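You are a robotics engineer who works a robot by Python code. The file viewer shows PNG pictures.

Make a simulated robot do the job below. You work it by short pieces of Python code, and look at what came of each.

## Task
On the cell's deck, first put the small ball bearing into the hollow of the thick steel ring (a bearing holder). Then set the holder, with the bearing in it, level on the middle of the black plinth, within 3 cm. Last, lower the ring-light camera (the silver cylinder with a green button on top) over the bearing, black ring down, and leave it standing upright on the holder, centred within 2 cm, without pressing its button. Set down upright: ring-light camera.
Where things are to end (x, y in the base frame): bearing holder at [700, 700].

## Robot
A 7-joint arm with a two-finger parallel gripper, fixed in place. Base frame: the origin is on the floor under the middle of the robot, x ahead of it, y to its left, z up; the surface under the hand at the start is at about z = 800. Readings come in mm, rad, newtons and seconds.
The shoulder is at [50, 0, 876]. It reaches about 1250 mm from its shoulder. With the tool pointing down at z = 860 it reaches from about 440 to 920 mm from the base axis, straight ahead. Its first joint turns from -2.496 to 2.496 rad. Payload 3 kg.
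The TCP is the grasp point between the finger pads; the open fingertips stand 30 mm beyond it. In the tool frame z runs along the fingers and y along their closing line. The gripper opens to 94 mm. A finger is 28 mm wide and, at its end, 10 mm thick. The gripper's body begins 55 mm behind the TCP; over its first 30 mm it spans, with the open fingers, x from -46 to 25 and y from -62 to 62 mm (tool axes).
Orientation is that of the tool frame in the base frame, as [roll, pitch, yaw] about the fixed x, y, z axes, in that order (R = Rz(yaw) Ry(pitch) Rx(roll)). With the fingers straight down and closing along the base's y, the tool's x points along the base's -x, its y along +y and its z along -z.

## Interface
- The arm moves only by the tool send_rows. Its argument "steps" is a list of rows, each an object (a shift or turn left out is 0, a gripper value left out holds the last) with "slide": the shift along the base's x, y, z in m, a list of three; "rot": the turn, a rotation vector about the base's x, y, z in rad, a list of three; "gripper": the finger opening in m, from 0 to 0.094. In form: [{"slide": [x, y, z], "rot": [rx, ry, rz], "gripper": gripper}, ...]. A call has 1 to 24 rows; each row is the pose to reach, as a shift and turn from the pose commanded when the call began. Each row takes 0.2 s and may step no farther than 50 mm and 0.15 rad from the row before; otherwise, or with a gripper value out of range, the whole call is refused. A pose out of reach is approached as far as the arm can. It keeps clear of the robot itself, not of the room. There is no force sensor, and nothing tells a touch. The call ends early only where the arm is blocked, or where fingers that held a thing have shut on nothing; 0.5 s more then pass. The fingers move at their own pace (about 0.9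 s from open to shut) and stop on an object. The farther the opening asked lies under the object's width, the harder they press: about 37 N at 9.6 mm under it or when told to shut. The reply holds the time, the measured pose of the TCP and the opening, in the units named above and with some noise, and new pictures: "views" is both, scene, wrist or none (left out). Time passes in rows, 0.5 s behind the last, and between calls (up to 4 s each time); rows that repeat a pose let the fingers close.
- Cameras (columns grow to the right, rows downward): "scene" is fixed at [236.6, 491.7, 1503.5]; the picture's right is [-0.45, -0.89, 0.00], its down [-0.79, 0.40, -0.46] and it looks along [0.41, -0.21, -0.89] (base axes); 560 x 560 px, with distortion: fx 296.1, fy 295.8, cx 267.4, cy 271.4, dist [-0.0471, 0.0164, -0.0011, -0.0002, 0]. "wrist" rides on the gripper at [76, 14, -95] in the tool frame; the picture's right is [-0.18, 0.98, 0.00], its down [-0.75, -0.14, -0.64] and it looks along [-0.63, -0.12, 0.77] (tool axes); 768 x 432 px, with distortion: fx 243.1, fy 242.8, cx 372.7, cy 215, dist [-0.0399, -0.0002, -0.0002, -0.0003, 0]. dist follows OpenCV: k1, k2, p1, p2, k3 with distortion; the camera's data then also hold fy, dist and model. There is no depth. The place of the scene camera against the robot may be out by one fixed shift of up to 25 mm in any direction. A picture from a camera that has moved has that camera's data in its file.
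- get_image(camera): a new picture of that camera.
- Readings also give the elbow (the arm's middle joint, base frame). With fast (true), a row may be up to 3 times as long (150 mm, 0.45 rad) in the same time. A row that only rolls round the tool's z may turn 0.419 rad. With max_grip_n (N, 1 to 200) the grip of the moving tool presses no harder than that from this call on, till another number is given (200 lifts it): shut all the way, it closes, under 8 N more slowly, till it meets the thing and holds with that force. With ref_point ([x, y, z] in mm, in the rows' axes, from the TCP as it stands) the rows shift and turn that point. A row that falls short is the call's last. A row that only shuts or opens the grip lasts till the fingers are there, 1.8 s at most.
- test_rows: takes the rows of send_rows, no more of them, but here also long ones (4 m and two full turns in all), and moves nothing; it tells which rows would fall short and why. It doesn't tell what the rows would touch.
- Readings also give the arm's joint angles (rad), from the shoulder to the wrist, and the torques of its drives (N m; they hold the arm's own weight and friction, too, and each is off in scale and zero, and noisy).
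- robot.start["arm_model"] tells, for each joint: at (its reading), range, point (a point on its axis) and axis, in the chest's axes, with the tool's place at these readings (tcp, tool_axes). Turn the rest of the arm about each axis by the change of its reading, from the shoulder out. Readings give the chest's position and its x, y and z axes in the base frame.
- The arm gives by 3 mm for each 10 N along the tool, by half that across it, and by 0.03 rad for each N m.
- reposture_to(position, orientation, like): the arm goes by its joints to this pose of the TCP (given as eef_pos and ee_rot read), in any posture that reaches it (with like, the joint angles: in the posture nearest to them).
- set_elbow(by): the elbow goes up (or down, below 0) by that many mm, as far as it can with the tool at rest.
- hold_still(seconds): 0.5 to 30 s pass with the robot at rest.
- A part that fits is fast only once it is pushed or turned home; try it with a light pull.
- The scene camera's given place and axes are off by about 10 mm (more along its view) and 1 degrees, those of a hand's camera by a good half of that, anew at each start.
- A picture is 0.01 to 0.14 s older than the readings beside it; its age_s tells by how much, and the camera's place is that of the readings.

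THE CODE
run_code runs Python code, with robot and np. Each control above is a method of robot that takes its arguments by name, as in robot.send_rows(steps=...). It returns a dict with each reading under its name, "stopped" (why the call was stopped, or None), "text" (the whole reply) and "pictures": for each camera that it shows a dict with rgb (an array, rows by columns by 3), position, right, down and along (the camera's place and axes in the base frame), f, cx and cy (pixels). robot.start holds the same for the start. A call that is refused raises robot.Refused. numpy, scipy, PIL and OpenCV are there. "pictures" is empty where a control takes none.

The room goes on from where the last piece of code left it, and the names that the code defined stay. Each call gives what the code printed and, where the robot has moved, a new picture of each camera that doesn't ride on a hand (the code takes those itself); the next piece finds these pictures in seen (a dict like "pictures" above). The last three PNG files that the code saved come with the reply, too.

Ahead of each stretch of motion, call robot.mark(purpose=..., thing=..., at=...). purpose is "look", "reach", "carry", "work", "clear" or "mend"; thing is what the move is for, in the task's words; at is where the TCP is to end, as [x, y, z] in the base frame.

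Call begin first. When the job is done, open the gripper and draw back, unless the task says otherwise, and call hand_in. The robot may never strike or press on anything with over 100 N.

Request:
begin()

```text
The code runs in /workdir/runs/start0.
time_s: 0.0
eef_pos: [524.9, 34.9, 1116.0]
ee_rot: [-3.14, -0.001, -3.141]
gripper_width: 93.9
joint angles: [-0.024, 0.044, -0.051, 0.44, 0.106, 0.417, 0.005]
joint torques: [-0.99, -12.96, 0.75, -5.05, -0.02, 0.0, -0.04]
elbow: [285.7, 31.1, 1490.1]
chest position: [-0.0, 0.4, 960.3]
chest axes: [[1.0, 0.0004, 0.0], [-0.0004, 1.0, 0.0], [0.0, 0.0, 1.0]]
at 0 s; pictures: scene
```

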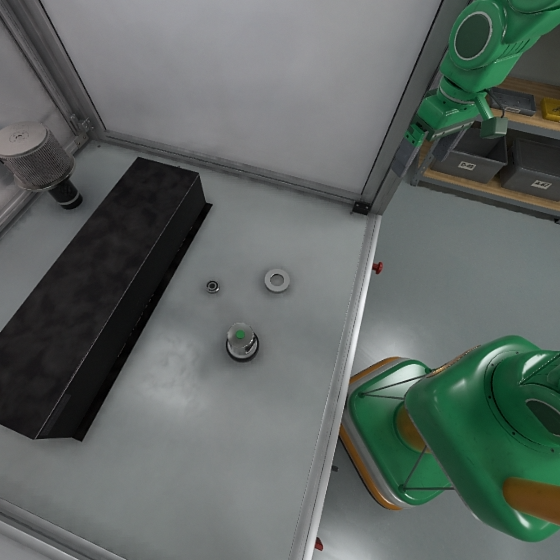

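```python
import pprint, cv2
from PIL import Image
s=robot.start
for k,v in s.items():
    if k not in('pictures',): print(k, pprint.pformat(v))
for c,p in s['pictures'].items():
    print(c,{k:v for k,v in p.items() if k!='rgb'})
r=robot.get_image(camera='wrist')
print(r.keys())
w=r['pictures']['wrist']; print({k:v for k,v in w.items() if k!='rgb'})
Image.fromarray(w['rgb']).save('w0.png')
sc=s['pictures']['scene']
Image.fromarray(sc['rgb']).resize((1400,1400),Image.LANCZOS).save('s0.png')
Image.fromarray(sc['rgb'][240:380,180:320]).resize((1120,1120),Image.BICUBIC).save('s0z.png')
```

```text
stopped None
text ('time_s: 0.0\n'
 'eef_pos: [524.9, 34.9, 1116.0]\n'
 'ee_rot: [-3.14, -0.001, -3.141]\n'
 'gripper_width: 93.9\n'
 'joint angles: [-0.024, 0.044, -0.051, 0.44, 0.106, 0.417, 0.005]\n'
 'joint torques: [-0.99, -12.96, 0.75, -5.05, -0.02, 0.0, -0.04]\n'
 'elbow: [285.7, 31.1, 1490.1]\n'
 'chest position: [-0.0, 0.4, 960.3]\n'
 'chest axes: [[1.0, 0.0004, 0.0], [-0.0004, 1.0, 0.0], [0.0, 0.0, 1.0]]')
time_s 0.0
eef_pos [524.9, 34.9, 1116.0]
ee_rot [-3.14, -0.001, -3.141]
gripper_width 93.9
joint angles [-0.024, 0.044, -0.051, 0.44, 0.106, 0.417, 0.005]
joint torques [-0.99, -12.96, 0.75, -5.05, -0.02, 0.0, -0.04]
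elbow [285.7, 31.1, 1490.1]
chest position [-0.0, 0.4, 960.3]
chest axes [[1.0, 0.0004, 0.0], [-0.0004, 1.0, 0.0], [0.0, 0.0, 1.0]]
arm_model {'at': [-0.02513, 0.04416, -0.05131, 0.43912, 0.10716, 0.41766, 0.00489],
 'axis': [[0.0, 0.0, -1.0],
          [-0.0755, 2.999, 0.0001],
          [1.9818, 0.0499, -0.2645],
          [-0.1545, 3.9763, -0.4066],
          [0.95, 0.005, -0.3123],
          [-0.0157, 3.0, -0.0001],
          [0.0002, 0.0, -1.0]],
 'point': [[50.0, 0.0, -84.8],
           [60.8, 0.2, 163.5],
           [82.3, 5.0, 325.6],
           [287.2, 33.6, 527.6],
           [364.9, 34.0, 502.0],
           [524.4, 34.8, 350.8],
           [524.4, 34.8, 290.8]],
 'range': [[-2.46091, 2.46091],
           [-0.41888, 0.64577],
           [-0.62832, 0.62832],
           [-0.29671, 0.64577],
           [-2.86234, 2.86234],
           [-0.68068, 0.68068],
           [-3.00197, 3.00197]],
 'slides': [False, False, False, False, False, False, False],
 'tcp': [524.4, 34.8, 155.8],
 'tool_axes': [[-1.0, -0.0003, -0.0002],
               [-0.0003, 1.0, 0.0],
               [0.0002, 0.0, -1.0]]}
scene {'position': array([ 236.6,  491.7, 1503.5]), 'right': array([-0.4465, -0.8948,  0.    ]), 'down': array([-0.7934,  0.3959, -0.4624]), 'along': array([ 0.4138, -0.2065, -0.8867]), 'f': 296.1, 'cx': 267.4, 'cy': 271.4, 'fy': 295.8, 'dist': array([-0.0471,  0.0164, -0.0011, -0.0002,  0.    ]), 'model': 'radial', 'age_s': 0.104}
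wrist {'position': array([ 446.4,   49.8, 1211.3]), 'right': array([ 1.844e-01,  9.828e-01, -6.000e-04]), 'down': array([ 0.7538, -0.1411,  0.6418]), 'along': array([ 0.6307, -0.1187, -0.7669]), 'f': 243.1, 'cx': 372.7, 'cy': 215.0, 'fy': 242.8, 'dist': array([-0.0399, -0.0002, -0.0002, -0.0003,  0.    ]), 'model': 'radial', 'age_s': 0.109}
dict_keys(['stopped', 'text', 'taken', 'pictures'])
{'position': array([ 446.4,   49.8, 1211.3]), 'right': array([ 1.844e-01,  9.828e-01, -6.000e-04]), 'down': array([ 0.7538, -0.1411,  0.6418]), 'along': array([ 0.6307, -0.1187, -0.7669]), 'f': 243.1, 'cx': 372.7, 'cy': 215.0, 'fy': 242.8, 'dist': array([-0.0399, -0.0002, -0.0002, -0.0003,  0.    ]), 'model': 'radial', 'age_s': 0.109}
at 0 s; pictures: w0.png, s0.png, s0z.png
```

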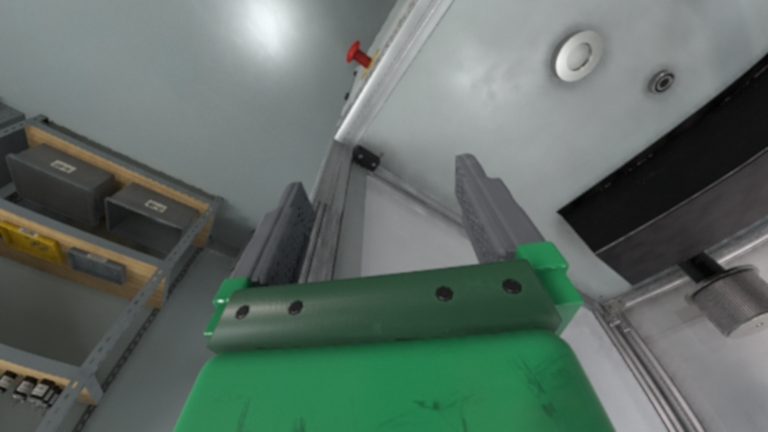

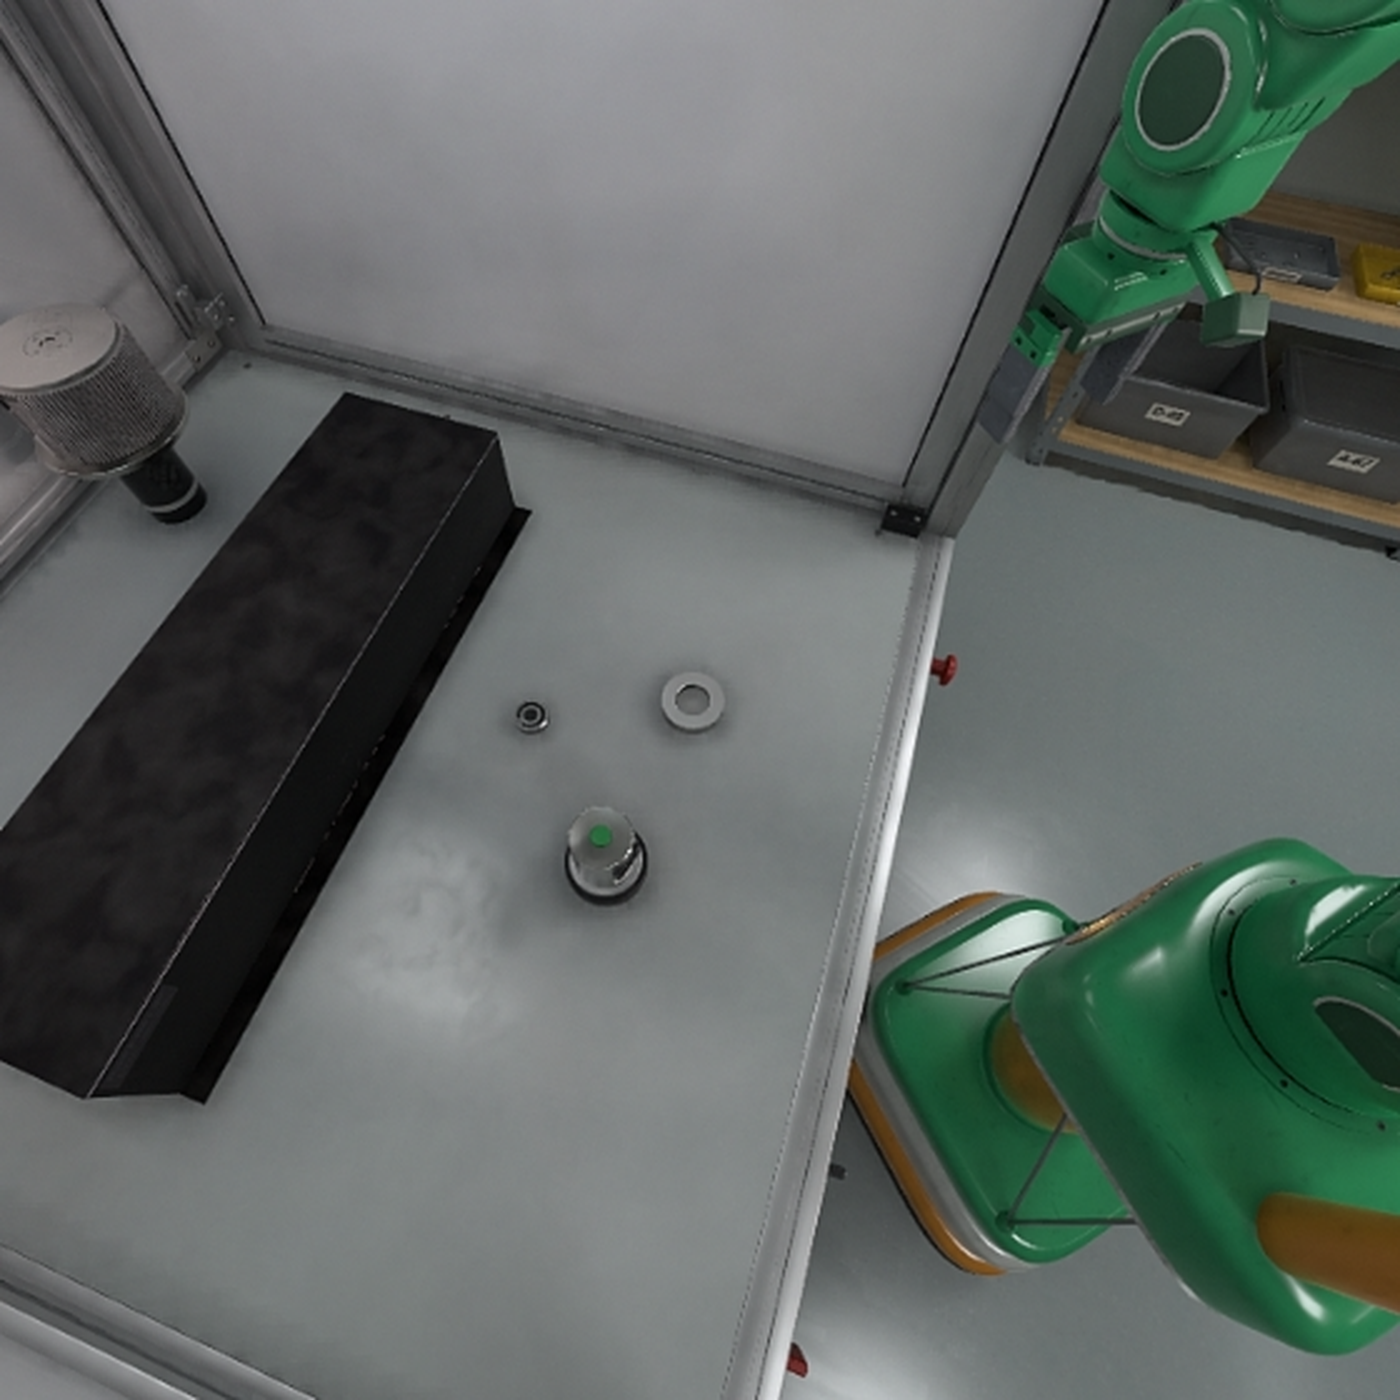

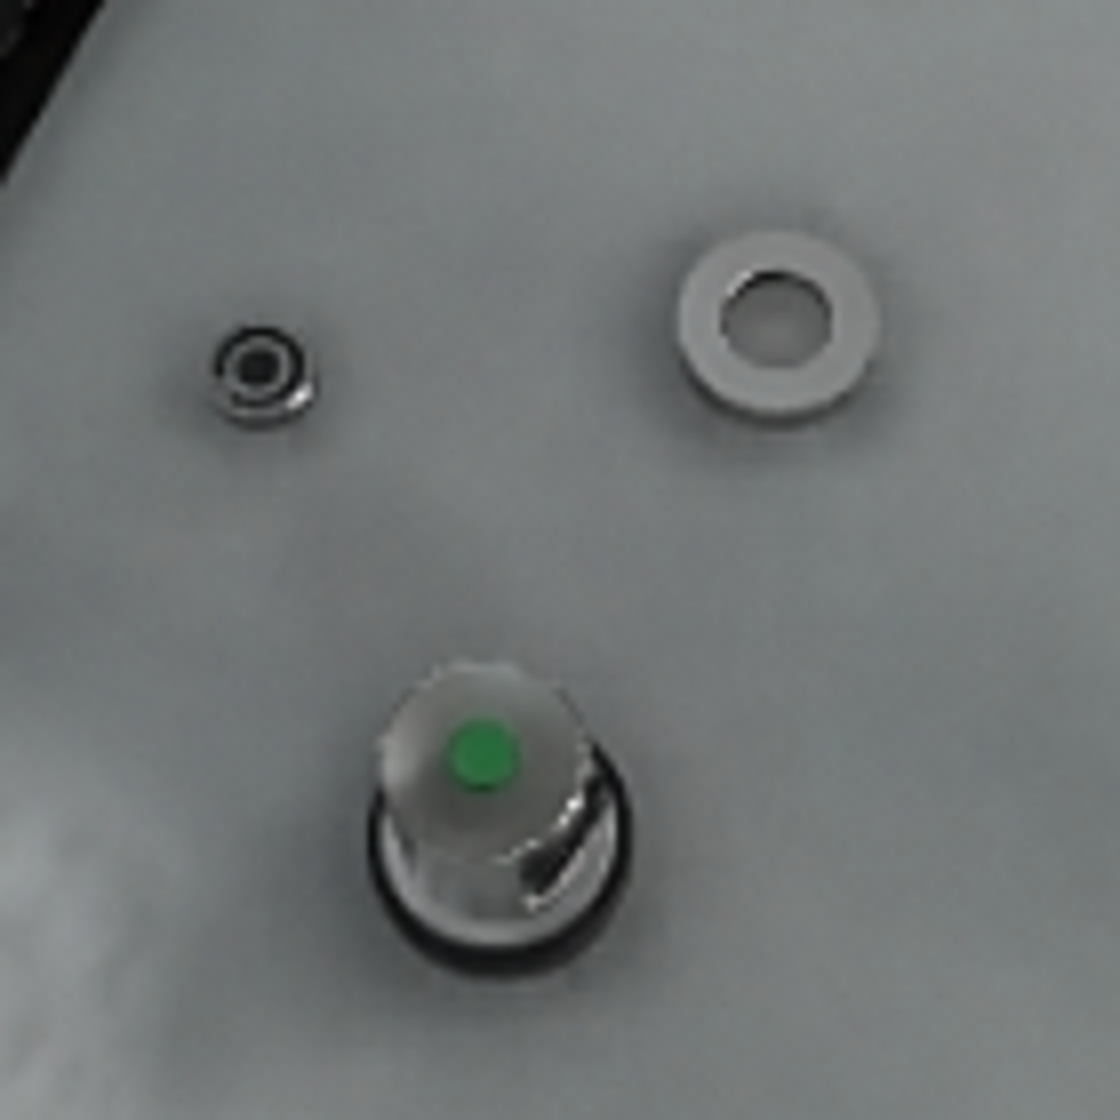

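```python
def K(p): return np.array([[p['f'],0,p['cx']],[0,p.get('fy',p['f']),p['cy']],[0,0,1]])
def ray(p,u,v):
    n=cv2.undistortPointsIter(np.array([[[u,v]]],float),K(p),np.array(p['dist'],float),None,None,(cv2.TERM_CRITERIA_COUNT|cv2.TERM_CRITERIA_EPS,50,1e-9))[0,0]
    d=n[0]*np.array(p['right'])+n[1]*np.array(p['down'])+np.array(p['along'])
    return np.array(p['position'],float),d/np.linalg.norm(d)
def onz(p,u,v,z):
    o,d=ray(p,u,v); return o+d*(z-o[2])/d[2]
def proj(p,X):
    X=np.atleast_2d(np.array(X,float))-p['position']
    R=np.array([p['right'],p['down'],p['along']])
    c=X@R.T
    uv,_=cv2.projectPoints(c,np.zeros(3),np.zeros(3),K(p),np.array(p['dist'],float))
    return uv[:,0]
def tri(obs):
    A=np.zeros((3,3));b=np.zeros(3);rs=[]
    for p,u,v in obs:
        o,d=ray(p,u,v);M=np.eye(3)-np.outer(d,d);A+=M;b+=M@o;rs.append((o,M))
    X=np.linalg.solve(A,b)
    return X,[np.linalg.norm(M@(X-o)) for o,M in rs]
def crop(p,u0,v0,u1,v1,k,name):
    im=p['rgb'] if isinstance(p,dict) else p
    Image.fromarray(im[v0:v1,u0:u1]).resize(((u1-u0)*k,(v1-v0)*k),Image.BICUBIC).save(name)
np.set_printoptions(precision=1,suppress=True)
sc0,w0=sc,w
print('holder',tri([(sc,180+777/8-.5,240+320/8-.5),(w,579,55)]))
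print('bearing',tri([(sc,180+259/8-.5,240+367/8-.5),(w,663.5,82)]))
print('bracket',tri([(sc,361,207.5),(w,367,157)]))
print('plinth foot corner',tri([(sc,212.5,204),(w,557,211)]))
for n,(u,v) in dict(h=(276.6,279.5),b=(211.9,285.4),c=(242,345),f1=(212.5,204),f2=(81.5,441),br=(361,207),e1=(381,215),e2=(312,559),cor=(98,140),e3=(0,498),e4=(130,559)).items():
    print(n,onz(sc,u,v,800))
for z in (850,880,900,920):
    print(z,[onz(sc,u,v,z) for u,v in [(138,157),(198.5,172.5),(35,439),(0,425)]])
crop(w,520,0,768,300,4,'w0z.png')
```

```text
holder (array([528.5, 323. , 822.5]), [np.float64(5.168206843108171), np.float64(5.1682068431082255)])
bearing (array([588. , 477.1, 816. ]), [np.float64(2.9259716851356012), np.float64(2.925971685135319)])
bracket (array([616.9,   6.2, 844. ]), [np.float64(6.791189369522597), np.float64(6.79118936952266)])
plinth foot corner (array([831.4, 377.2, 818.1]), [np.float64(0.2169199595848985), np.float64(0.21691995958489887)])
h [532.4 316.9 800. ]
b [592.7 476.4 800. ]
c [414.9 470.2 800. ]
f1 [847.5 374.1 800. ]
f2 [378.3 858.6 800. ]
br [635.6 -25.9 800. ]
e1 [583.5 -62.5 800. ]
e2 [ -0.1 519.1 800. ]
cor [1309.6  633.3  800. ]
e3 [ 348.9 1022.   800. ]
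e4 [147.  815.7 800. ]
850 [array([1090.7,  523.9,  850. ]), array([938.5, 375.4, 850. ]), array([411.8, 915.4, 850. ]), array([468.8, 976.5, 850. ])]
880 [array([1051.5,  522.4,  880. ]), array([906.2, 380.7, 880. ]), array([403.8, 896. , 880. ]), array([458.2, 954.2, 880. ])]
900 [array([1025.4,  521.4,  900. ]), array([884.8, 384.3, 900. ]), array([398.4, 883. , 900. ]), array([451.1, 939.4, 900. ])]
920 [array([999.3, 520.4, 920. ]), array([863.3, 387.9, 920. ]), array([393.1, 870. , 920. ]), array([443.9, 924.5, 920. ])]
at 0 s; pictures: w0z.png
```

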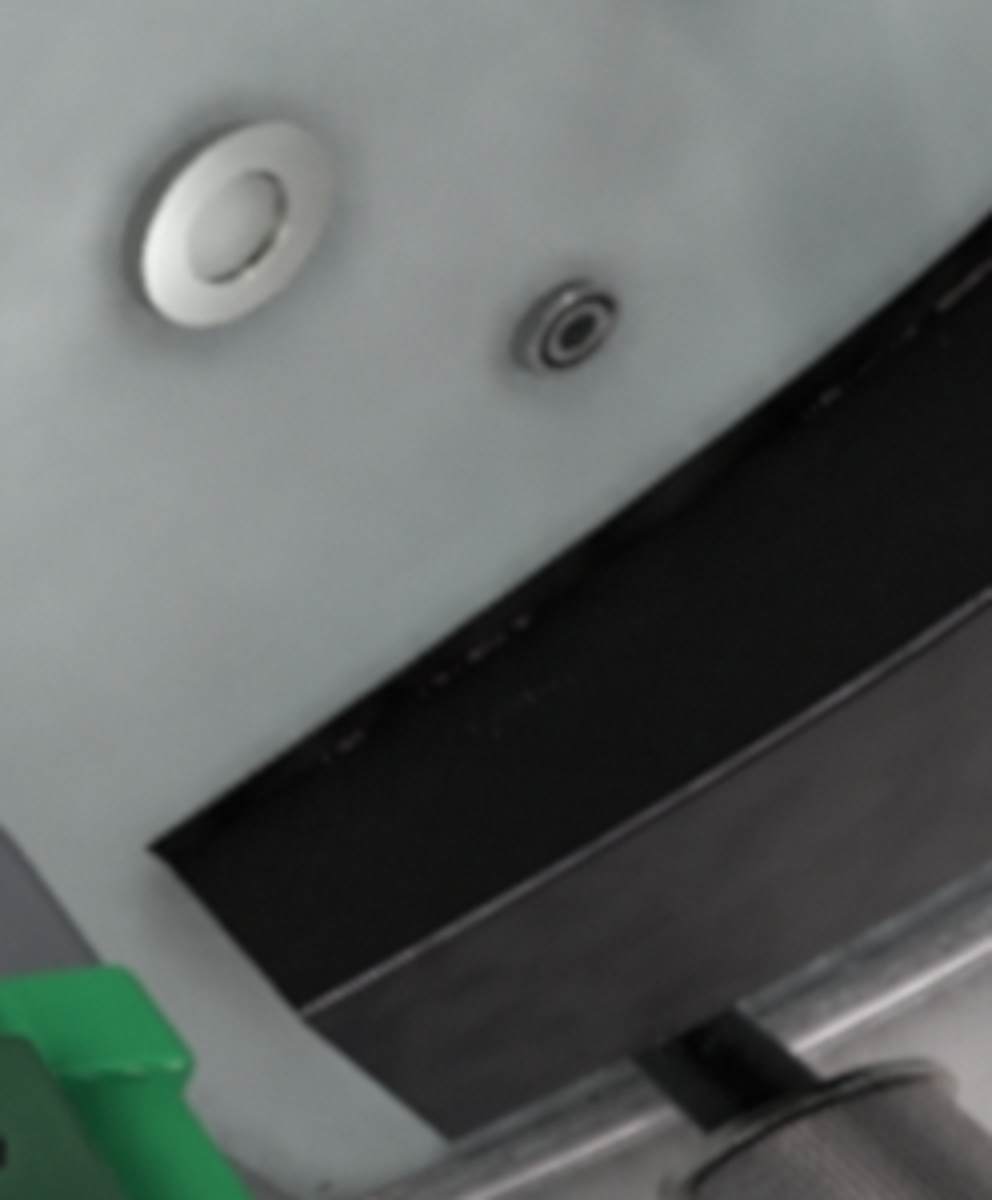

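```python
from scipy.spatial.transform import Rotation as Ro
def avg(cam,n=8):
    ps=[robot.get_image(camera=cam)['pictures'][cam] for _ in range(n)]
    p=dict(ps[-1]); p['f32']=np.mean([q['rgb'].astype(float) for q in ps],0); p['rgb']=p['f32'].round().astype(np.uint8)
    for k in('position','right','down','along'): p[k]=np.mean([q[k] for q in ps],0)
    return p
sc0=avg('scene');w0=avg('wrist')
print(w0['position'])
print('plinth top corner',tri([(sc0,198.5,172.5),(w0,595,253)]))
R0=Ro.from_euler('xyz',[np.pi,0,np.pi])
def ori(az,tilt):
    return Ro.from_euler('z',az,degrees=True)*Ro.from_euler('y',-tilt,degrees=True)*R0
cmdP=np.array([524.9,34.9,1116.0]);cmdR=Ro.from_euler('xyz',robot.start['ee_rot'])
def row(P,R,g=None):
    d={'slide':((np.array(P)-cmdP)/1000).tolist(),'rot':(R*cmdR.inv()).as_rotvec().tolist()}
    if g is not None:d['gripper']=g/1000
    return d
print(ori(45,30).as_matrix().round(2).tolist())
for t in (0,15,20,25,30,35):
    r=robot.test_rows(steps=[row([560,450,1050],ori(47,t)),row([695,695,1000],ori(47,t)),row([695,695,945],ori(47,t))])
    print(t,r['text'])
crop(w0,180,130,600,370,3,'w0f.png')
crop(sc0,370,40,530,200,7,'s0f.png')
crop(sc0,195,255,305,375,10,'s0z.png')
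```

```text
[ 446.4   49.8 1211.3]
plinth top corner (array([848.6, 390.5, 928.6]), [np.float64(3.692846556462128), np.float64(3.69284655646192)])
[[-0.61, -0.71, 0.35], [-0.61, 0.71, 0.35], [-0.5, 0.0, -0.87]]
0 would fall short: row 2, 3 (row 2: joint 6 at its end (1 is at the shoulder); short by 119.0 mm and 0.0 rad; no clear posture reaches the last pose from here; it does with the tool turned by [0.524, 0.017, 0.0] rad about the base axes)
15 would fall short: row 2, 3 (row 2: the arm can't take that pose from this posture; short by 41.0 mm and 0.0 rad; no clear posture reaches the last pose from here; it does with the tool turned by [0.262, 0.0, 0.052] rad about the base axes)
20 would fall short: row 2, 3 (row 2: the arm can't take that pose from this posture; short by 16.0 mm and 0.0 rad; no clear posture reaches the last pose from here; it does with the tool turned by [0.262, 0.0, 0.07] rad about the base axes)
25 every row is in reach
30 every row is in reach
35 every row is in reach
at 0 s; pictures: scene, w0f.png, s0f.png, s0z.png
```

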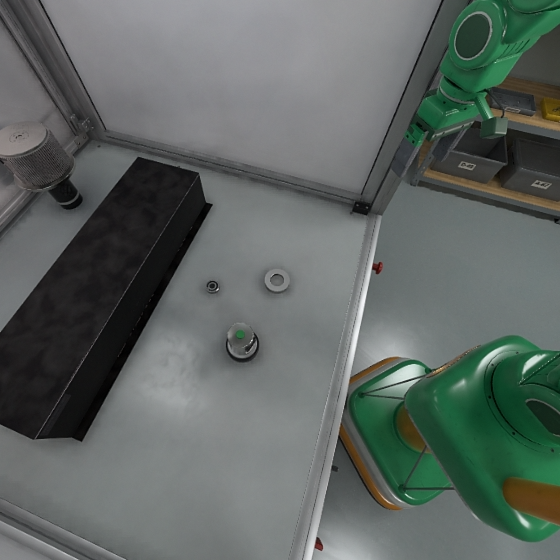

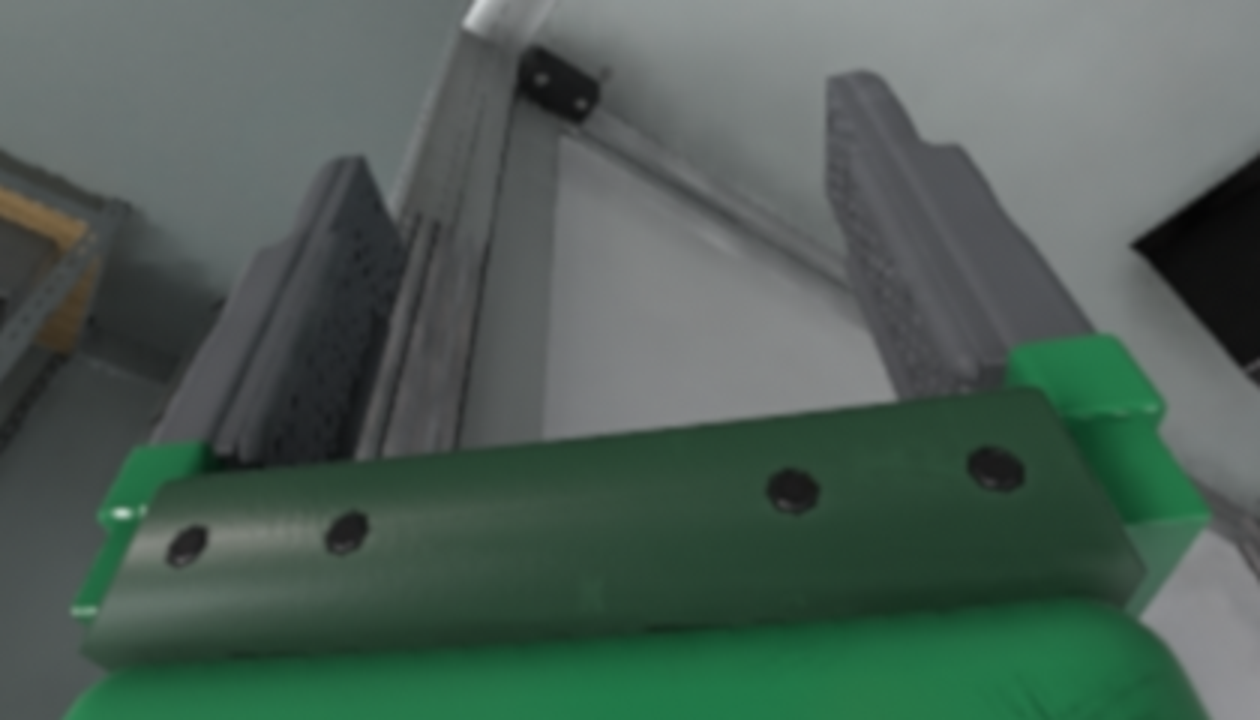

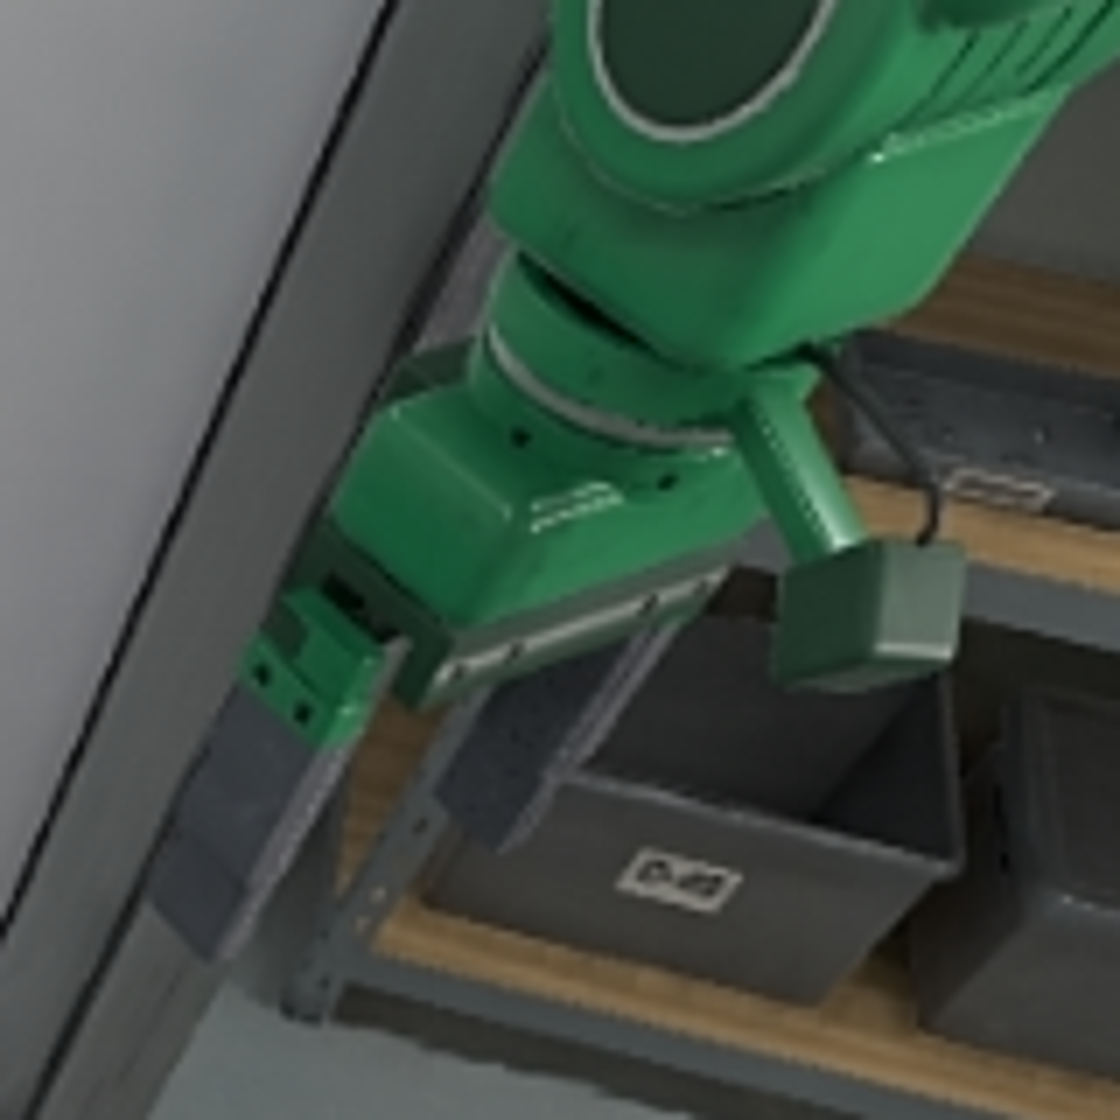

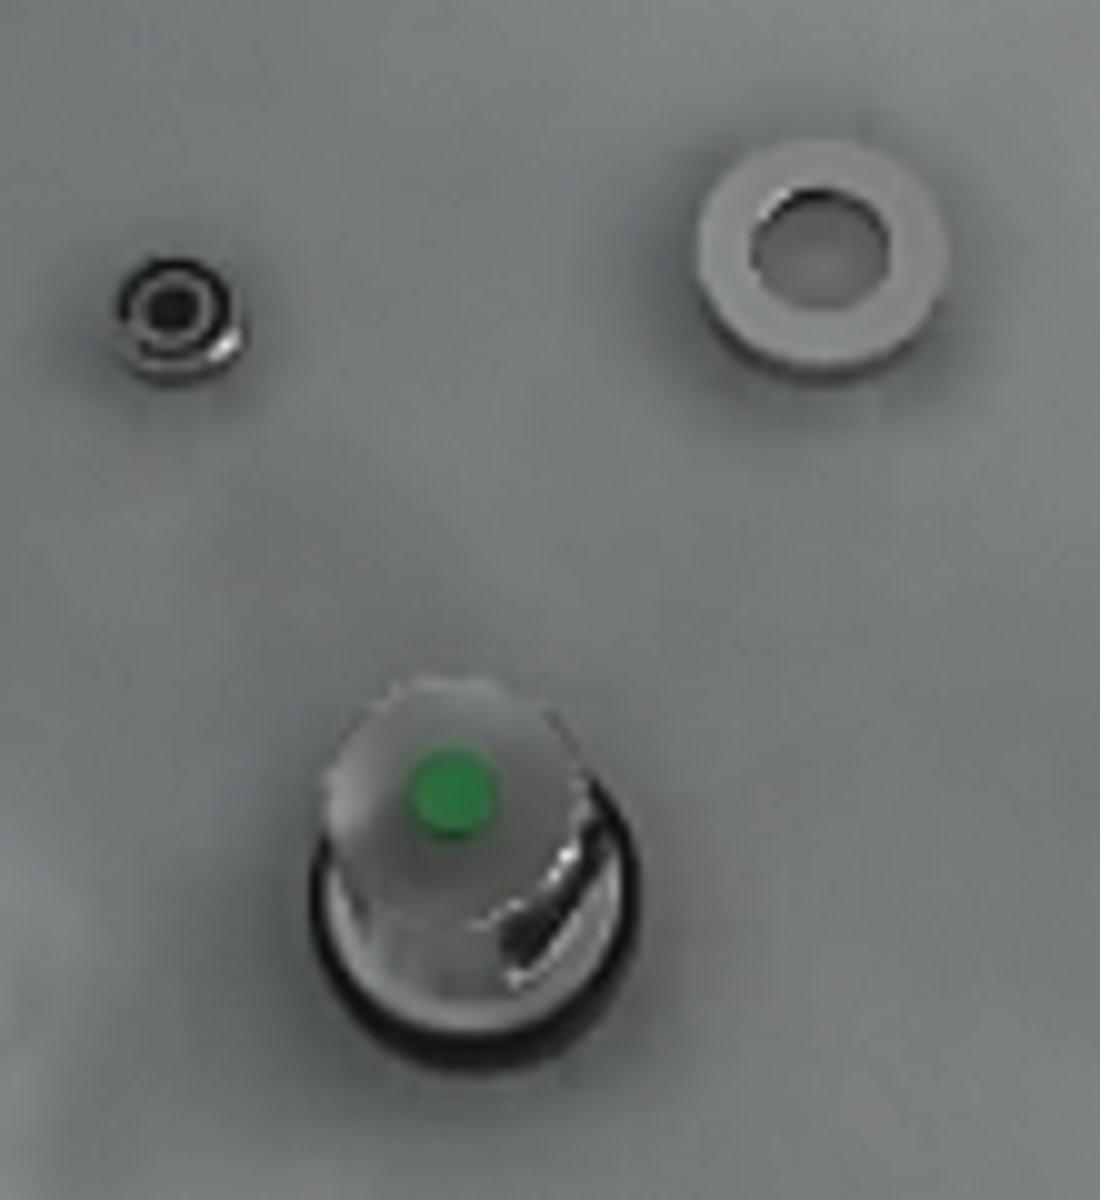

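```python
def overlay(p,box,k,name,pts=(),curves=(),gain=1.0):
    u0,v0,u1,v1=box
    im=np.array(Image.fromarray(p['rgb'][v0:v1,u0:u1]).resize(((u1-u0)*k,(v1-v0)*k),Image.BICUBIC))
    im=np.ascontiguousarray(np.clip(im.astype(float)*gain,0,255).astype(np.uint8))
    f=lambda q:(int(round((q[0]-u0+.5)*k)),int(round((q[1]-v0+.5)*k)))
    for q in pts: cv2.drawMarker(im,f(q),(255,0,0),cv2.MARKER_CROSS,10,1)
    for c in curves:
        for q in c: cv2.circle(im,f(q),1,(255,255,0),-1)
    Image.fromarray(im).save(name)
P=np.array(robot.start['eef_pos']);R=Ro.from_euler('xyz',robot.start['ee_rot'])
T=np.array([[sx*14,sy*yy,30] for sy in(-1,1) for sx in(1,-1) for yy in (47,57)])
X=P+R.apply(T)
print(np.c_[T,proj(w0,X),proj(sc0,X)])
print(R.inv().apply(w0['position']-P))
overlay(w0,(260,135,520,275),5,'a.png',proj(w0,X))
overlay(sc0,(380,100,480,190),10,'b.png',proj(sc0,X))
```

```text
[[ 14.  -47.   30.  290.6 176.4 429.9 160.4]
 [ 14.  -57.   30.  275.1 179.2 433.7 158.9]
 [-14.  -47.   30.  307.1 212.1 420.8 151.8]
 [-14.  -57.   30.  293.1 214.3 424.5 150.3]
 [ 14.   47.   30.  451.5 149.  393.1 175.3]
 [ 14.   57.   30.  470.  146.  389.1 176.9]
 [-14.   47.   30.  450.8 190.4 384.3 166. ]
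 [-14.   57.   30.  467.1 188.  380.3 167.6]]
[ 78.6  14.8 -95.2]
at 0 s; pictures: a.png, b.png
```

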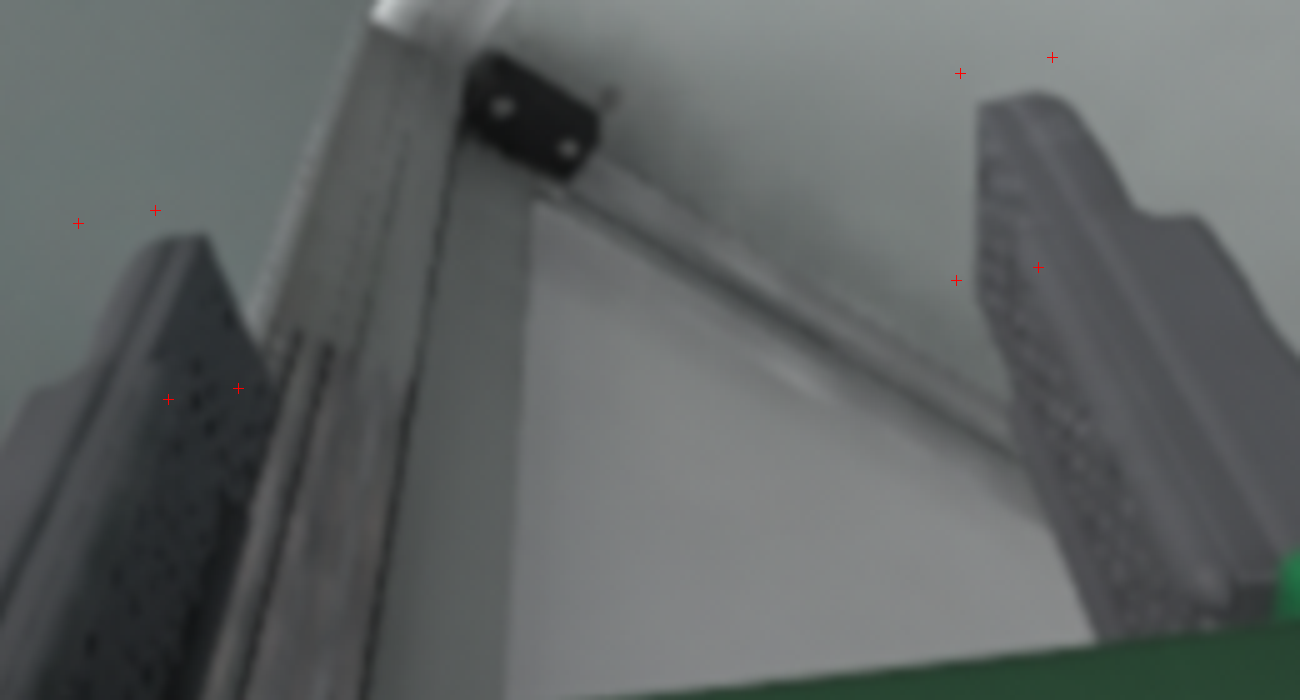

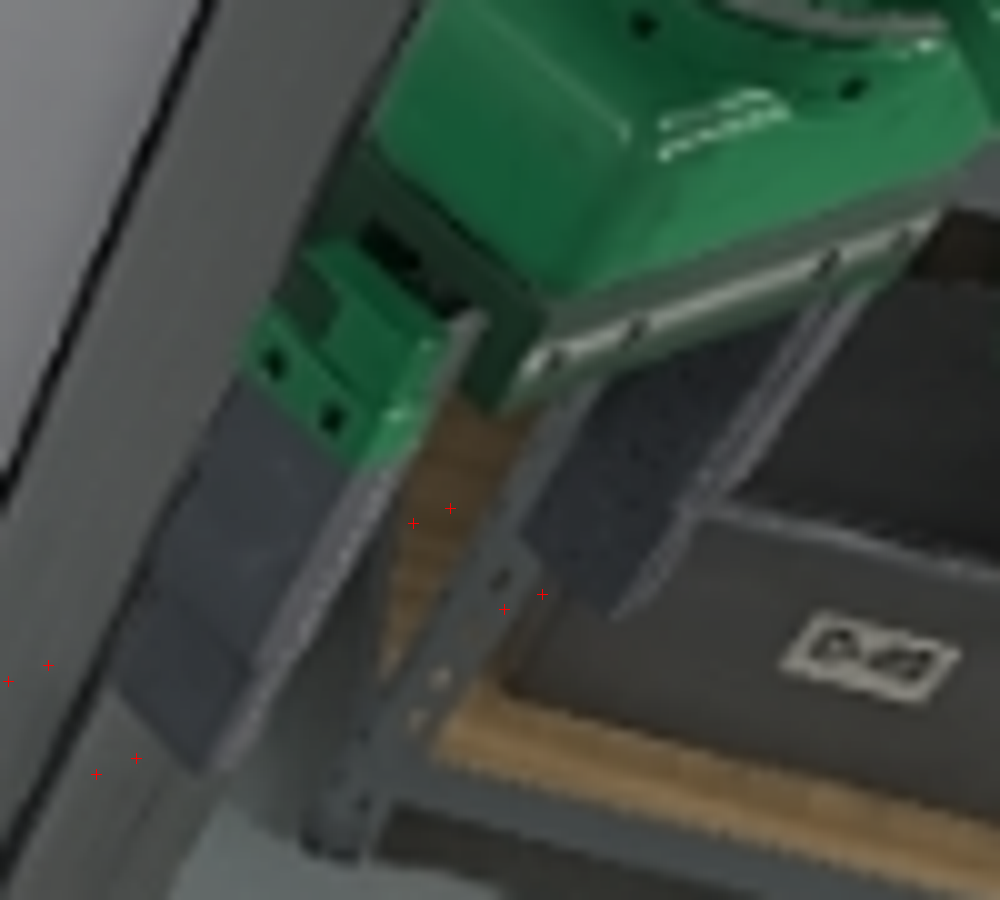

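```python
from scipy.interpolate import PchipInterpolator, CubicSpline
views=[dict(name='v0',P=np.array(robot.start['eef_pos']),R=Ro.from_euler('xyz',robot.start['ee_rot']),w=w0,s=sc0,g=93.9)]
last=robot.start
def plan(wps,vmax=42,wmax=0.12,nmin=2,ease=True):
    """wps: list of (P,R); smooth curve through them from the commanded pose"""
    Ps=np.array([cmdP]+[np.array(w[0],float) for w in wps]);Rs=np.array([np.zeros(3)]+[(w[1]*cmdR.inv()).as_rotvec() for w in wps])
    d=np.maximum(np.linalg.norm(np.diff(Ps,axis=0),axis=1)/vmax,np.linalg.norm(np.diff(Rs,axis=0),axis=1)/wmax)
    t=np.r_[0,np.cumsum(d)]
    f=PchipInterpolator(t,np.c_[Ps,Rs]);tt=np.linspace(0,t[-1],600);Q=f(tt)
    ds=np.maximum(np.linalg.norm(np.diff(Q[:,:3],axis=0),axis=1)/vmax,np.linalg.norm(np.diff(Q[:,3:],axis=0),axis=1)/wmax)
    s=np.r_[0,np.cumsum(ds)]
    n=nmin
    while True:
        v=np.array([min(1,(i+1)/2.5,(n-i)/3.) for i in range(n)]) if ease else np.ones(n)
        if v.sum()>=s[-1]:break
        n+=1
    ss=np.cumsum(v)/v.sum()*s[-1]
    Q=f(np.interp(ss,s,tt))
    return [(q[:3],Ro.from_rotvec(q[3:])*cmdR) for q in Q]
def go(poses,g=None,test=False,**kw):
    global cmdP,cmdR,last
    gs=g if isinstance(g,(list,tuple)) else [g]*len(poses)
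    rows=[row(p,r,gg) for (p,r),gg in zip(poses,gs)]
    t=robot.test_rows(steps=rows)['text']
    if test or 'every row' not in t:
        print(len(rows),'rows, not sent:',t);return None
    last=robot.send_rows(steps=rows,**kw)
    cmdP,cmdR=np.array(poses[-1][0],float),poses[-1][1]
    print(len(rows),'rows; cmd',cmdP);print(last['text'])
    return last
def snap(name,n=6):
    v=dict(name=name,P=np.array(last['eef_pos']),R=Ro.from_euler('xyz',last['ee_rot']),w=avg('wrist',n),s=avg('scene',n),g=last['gripper_width'])
    views.append(v);Image.fromarray(v['w']['rgb']).resize((1536,864),Image.BICUBIC).save('w.png');return v
robot.mark(purpose='reach',thing='small ball bearing',at=[590,470,835])
go(plan([([555,290,1000],ori(26,0))]))
v1=snap('v1')
```

```text
9 rows; cmd [ 555.  290. 1000.]
time_s: 2.5
eef_pos: [552.8, 289.6, 1000.9]
ee_rot: [3.138, 0.0, -2.691]
gripper_width: 93.9
joint angles: [-0.424, 0.15, -0.105, 0.405, 0.216, 0.356, -0.04]
joint torques: [-0.86, -16.78, 1.85, -5.91, 0.04, 0.24, -0.04]
elbow: [355.8, 200.9, 1405.9]
joints allow a turn about the tool's z of: [3.316, -3.491]
chest position: [0.1, 0.5, 960.3]
chest axes: [[1.0, 0.0004, -0.0001], [-0.0004, 1.0, -0.0001], [0.0001, 0.0001, 1.0]]
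at 2 s; pictures: scene, w.png
```

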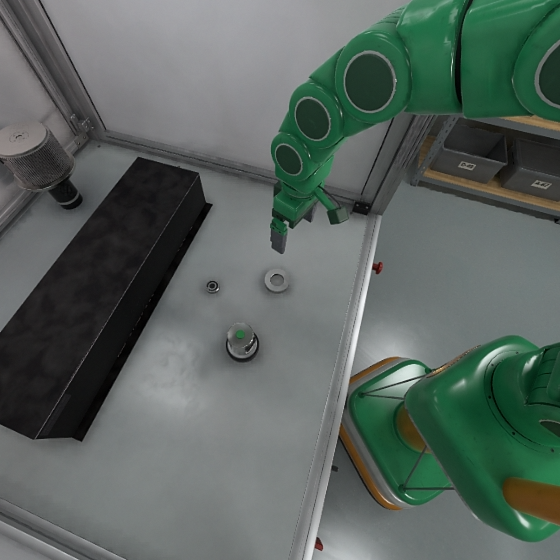

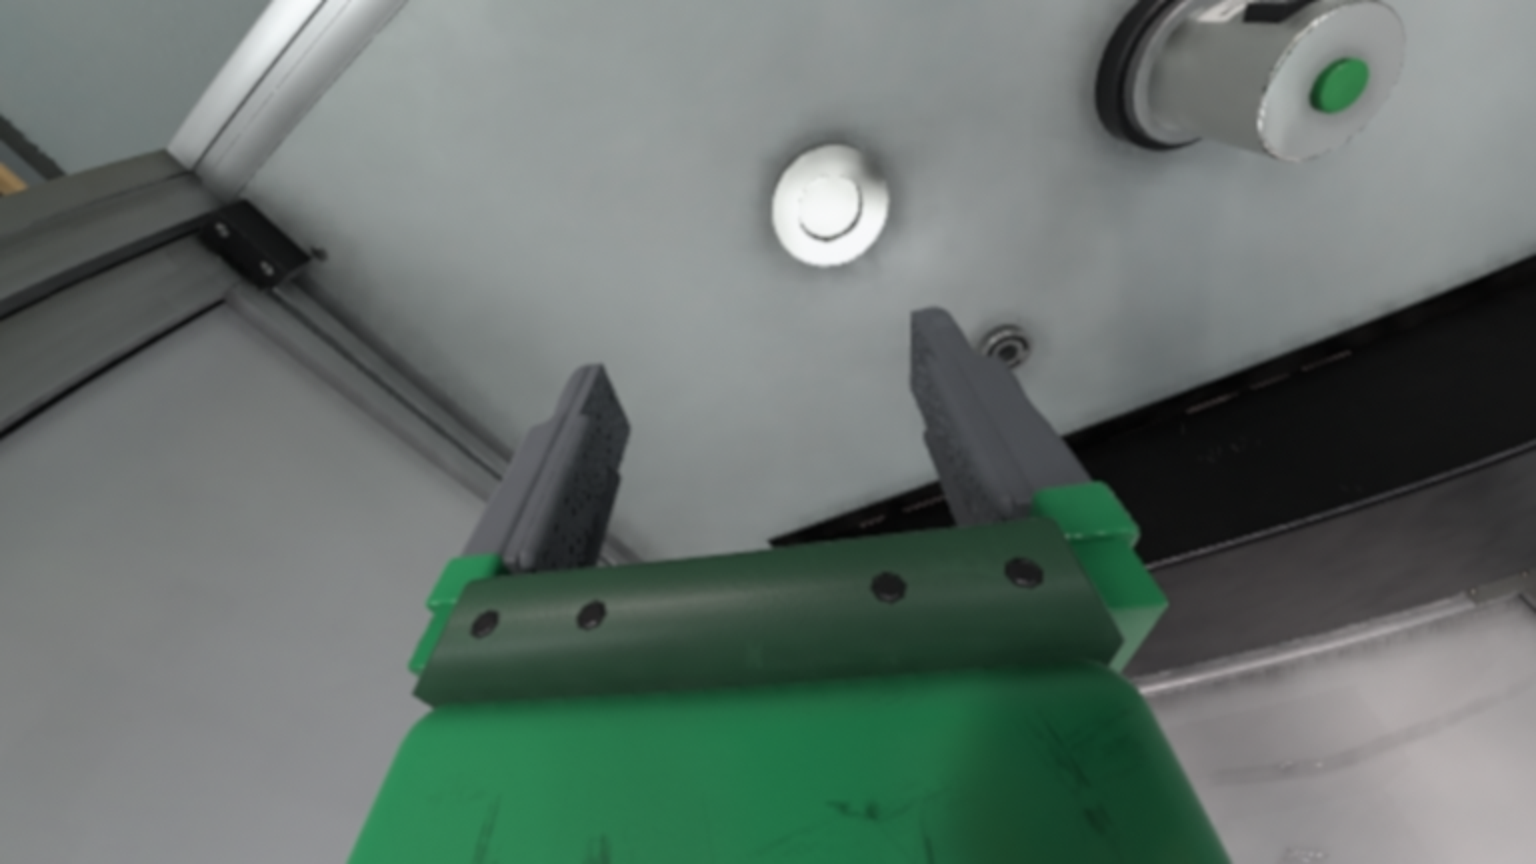

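```python
w1=v1['w'];s1=v1['s']
print(w1['position'], v1['R'].inv().apply(w1['position']-v1['P']))
print('holder',tri([(w0,579,55.5),(w1,414.5,102.5)]))
print('bearing',tri([(w0,663.5,82),(w1,503.5,175.5)]))
print('foot',tri([(w0,556.5,211.5),(w1,383.5,271)]))
print('button',tri([(sc0,239.8,333.8),(w1,670,42.5)]))
crop(w1,370,50,530,210,7,'a.png')
crop(w1,530,0,720,100,7,'b.png')
crop(s1,255,170,355,270,10,'c.png')
```

```text
[ 477.3  269.6 1096. ] [ 76.7  15.2 -95. ]
holder (array([537.9, 336.1, 807.4]), [np.float64(0.26087991056726667), np.float64(0.26087991056717436)])
bearing (array([596.1, 493.6, 802.4]), [np.float64(0.01644833163687644), np.float64(0.016448331636948914)])
foot (array([855.8, 396.2, 794.4]), [np.float64(0.04903373068952745), np.float64(0.04903373068947091)])
button (array([420.6, 471. , 898.5]), [np.float64(7.714455281388571), np.float64(7.714455281388581)])
at 2 s; pictures: a.png, b.png, c.png
```

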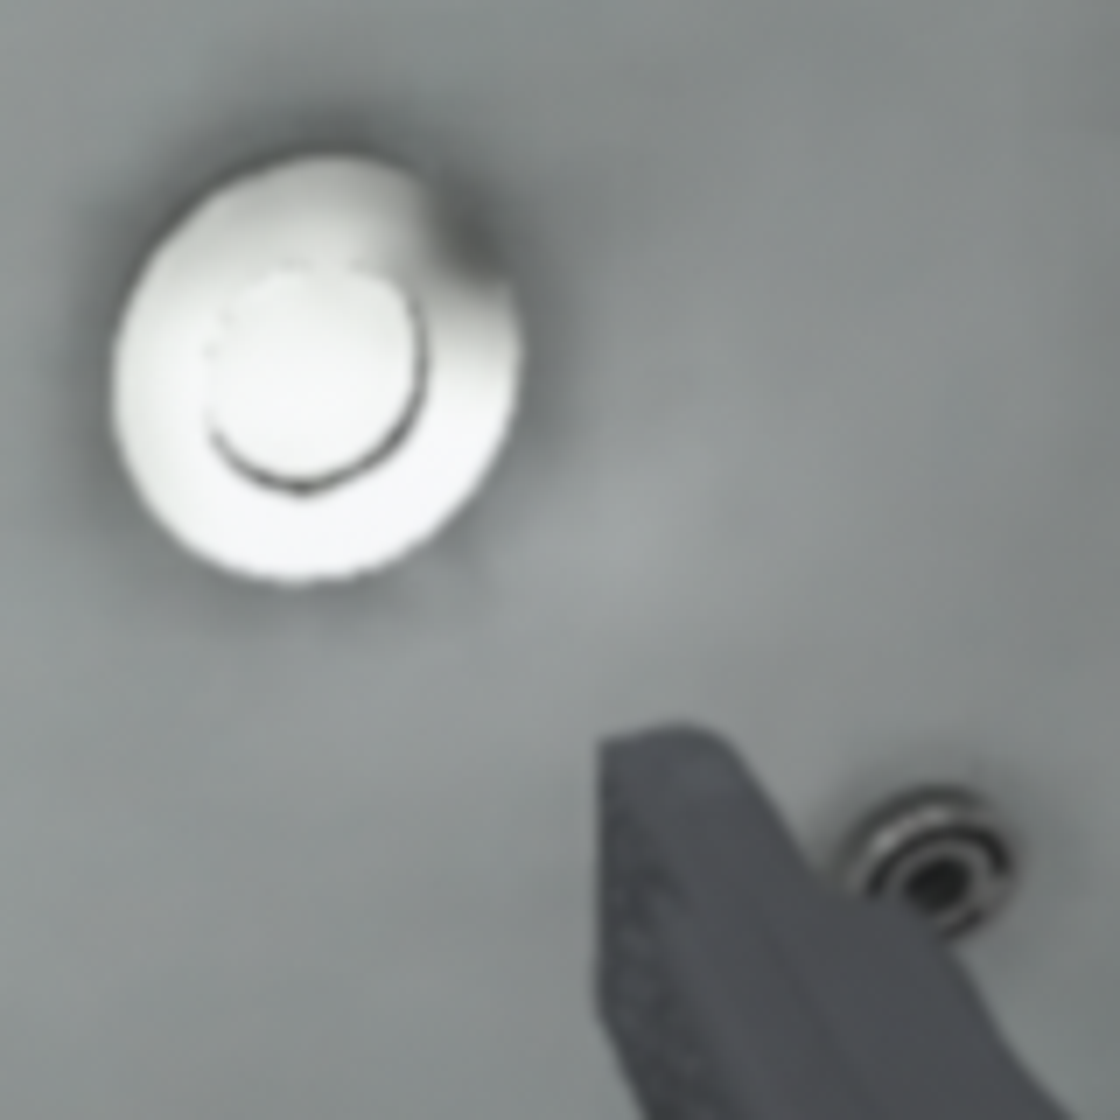

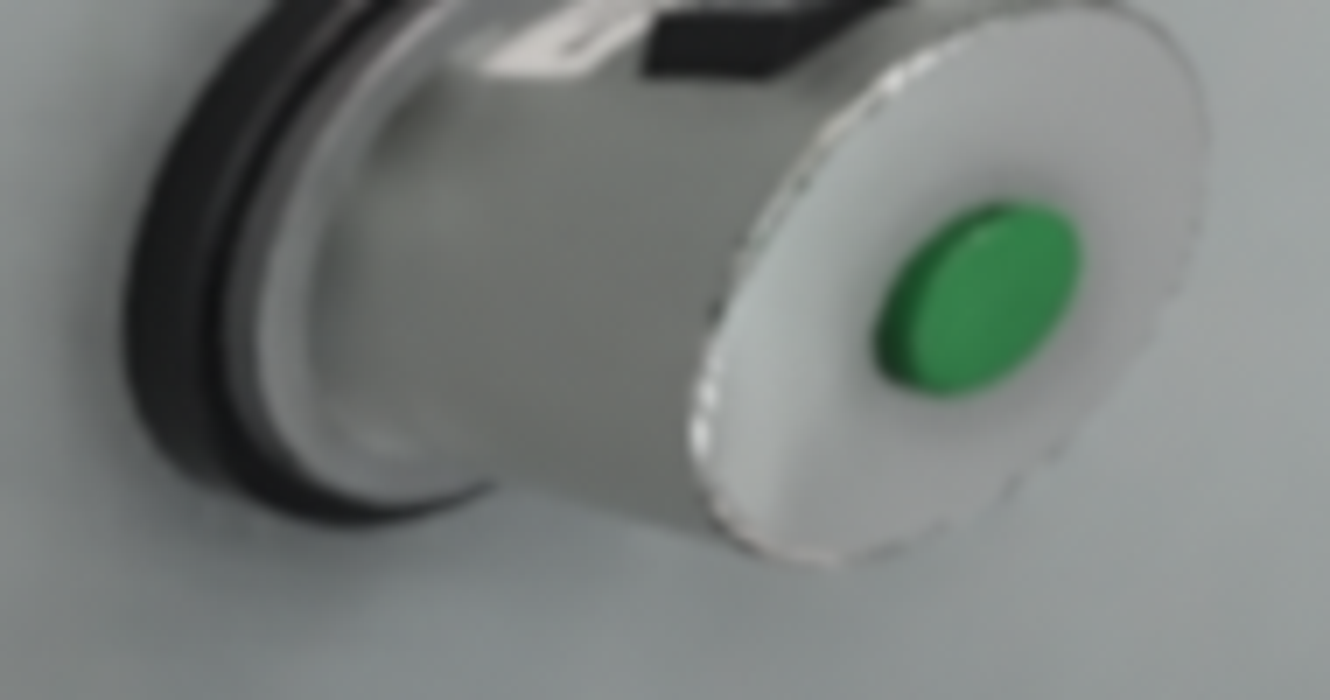

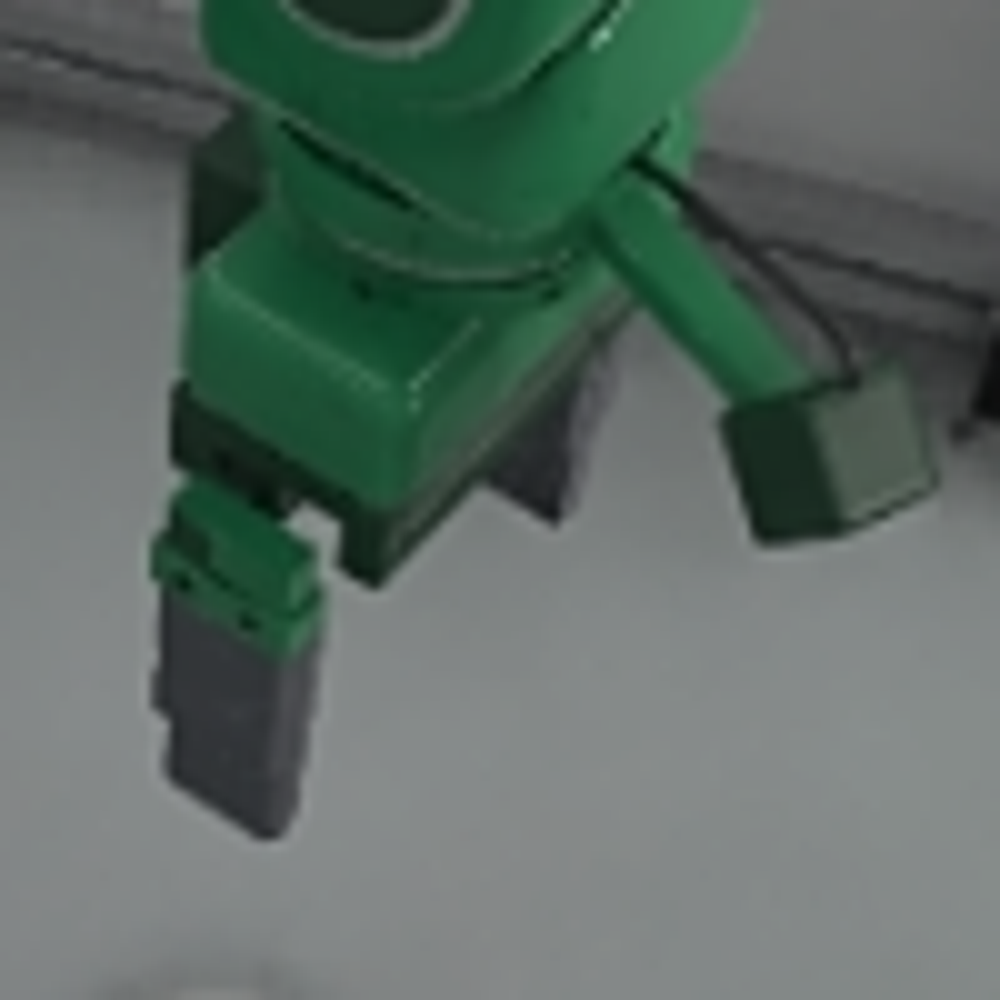

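```python
robot.mark(purpose='reach',thing='small ball bearing',at=[594,487,832])
go(plan([([586,450,935],ori(38,0)),([594,487,885],ori(38,0))]),g=56)
v2=snap('v2')
```

```text
8 rows; cmd [594. 487. 885.]
time_s: 4.5
eef_pos: [591.8, 487.4, 887.3]
ee_rot: [3.141, 0.0, -2.479]
gripper_width: 56.0
joint angles: [-0.513, 0.305, -0.176, 0.258, 0.23, 0.389, 0.045]
joint torques: [-0.94, -24.26, 3.07, -6.94, -0.01, 0.3, -0.07]
elbow: [422.1, 341.6, 1272.2]
joints allow a turn about the tool's z of: [2.967, -2.967]
chest position: [0.1, 0.5, 960.3]
chest axes: [[1.0, 0.0004, -0.0001], [-0.0004, 1.0, -0.0001], [0.0001, 0.0001, 1.0]]
at 5 s; pictures: scene, w.png
```

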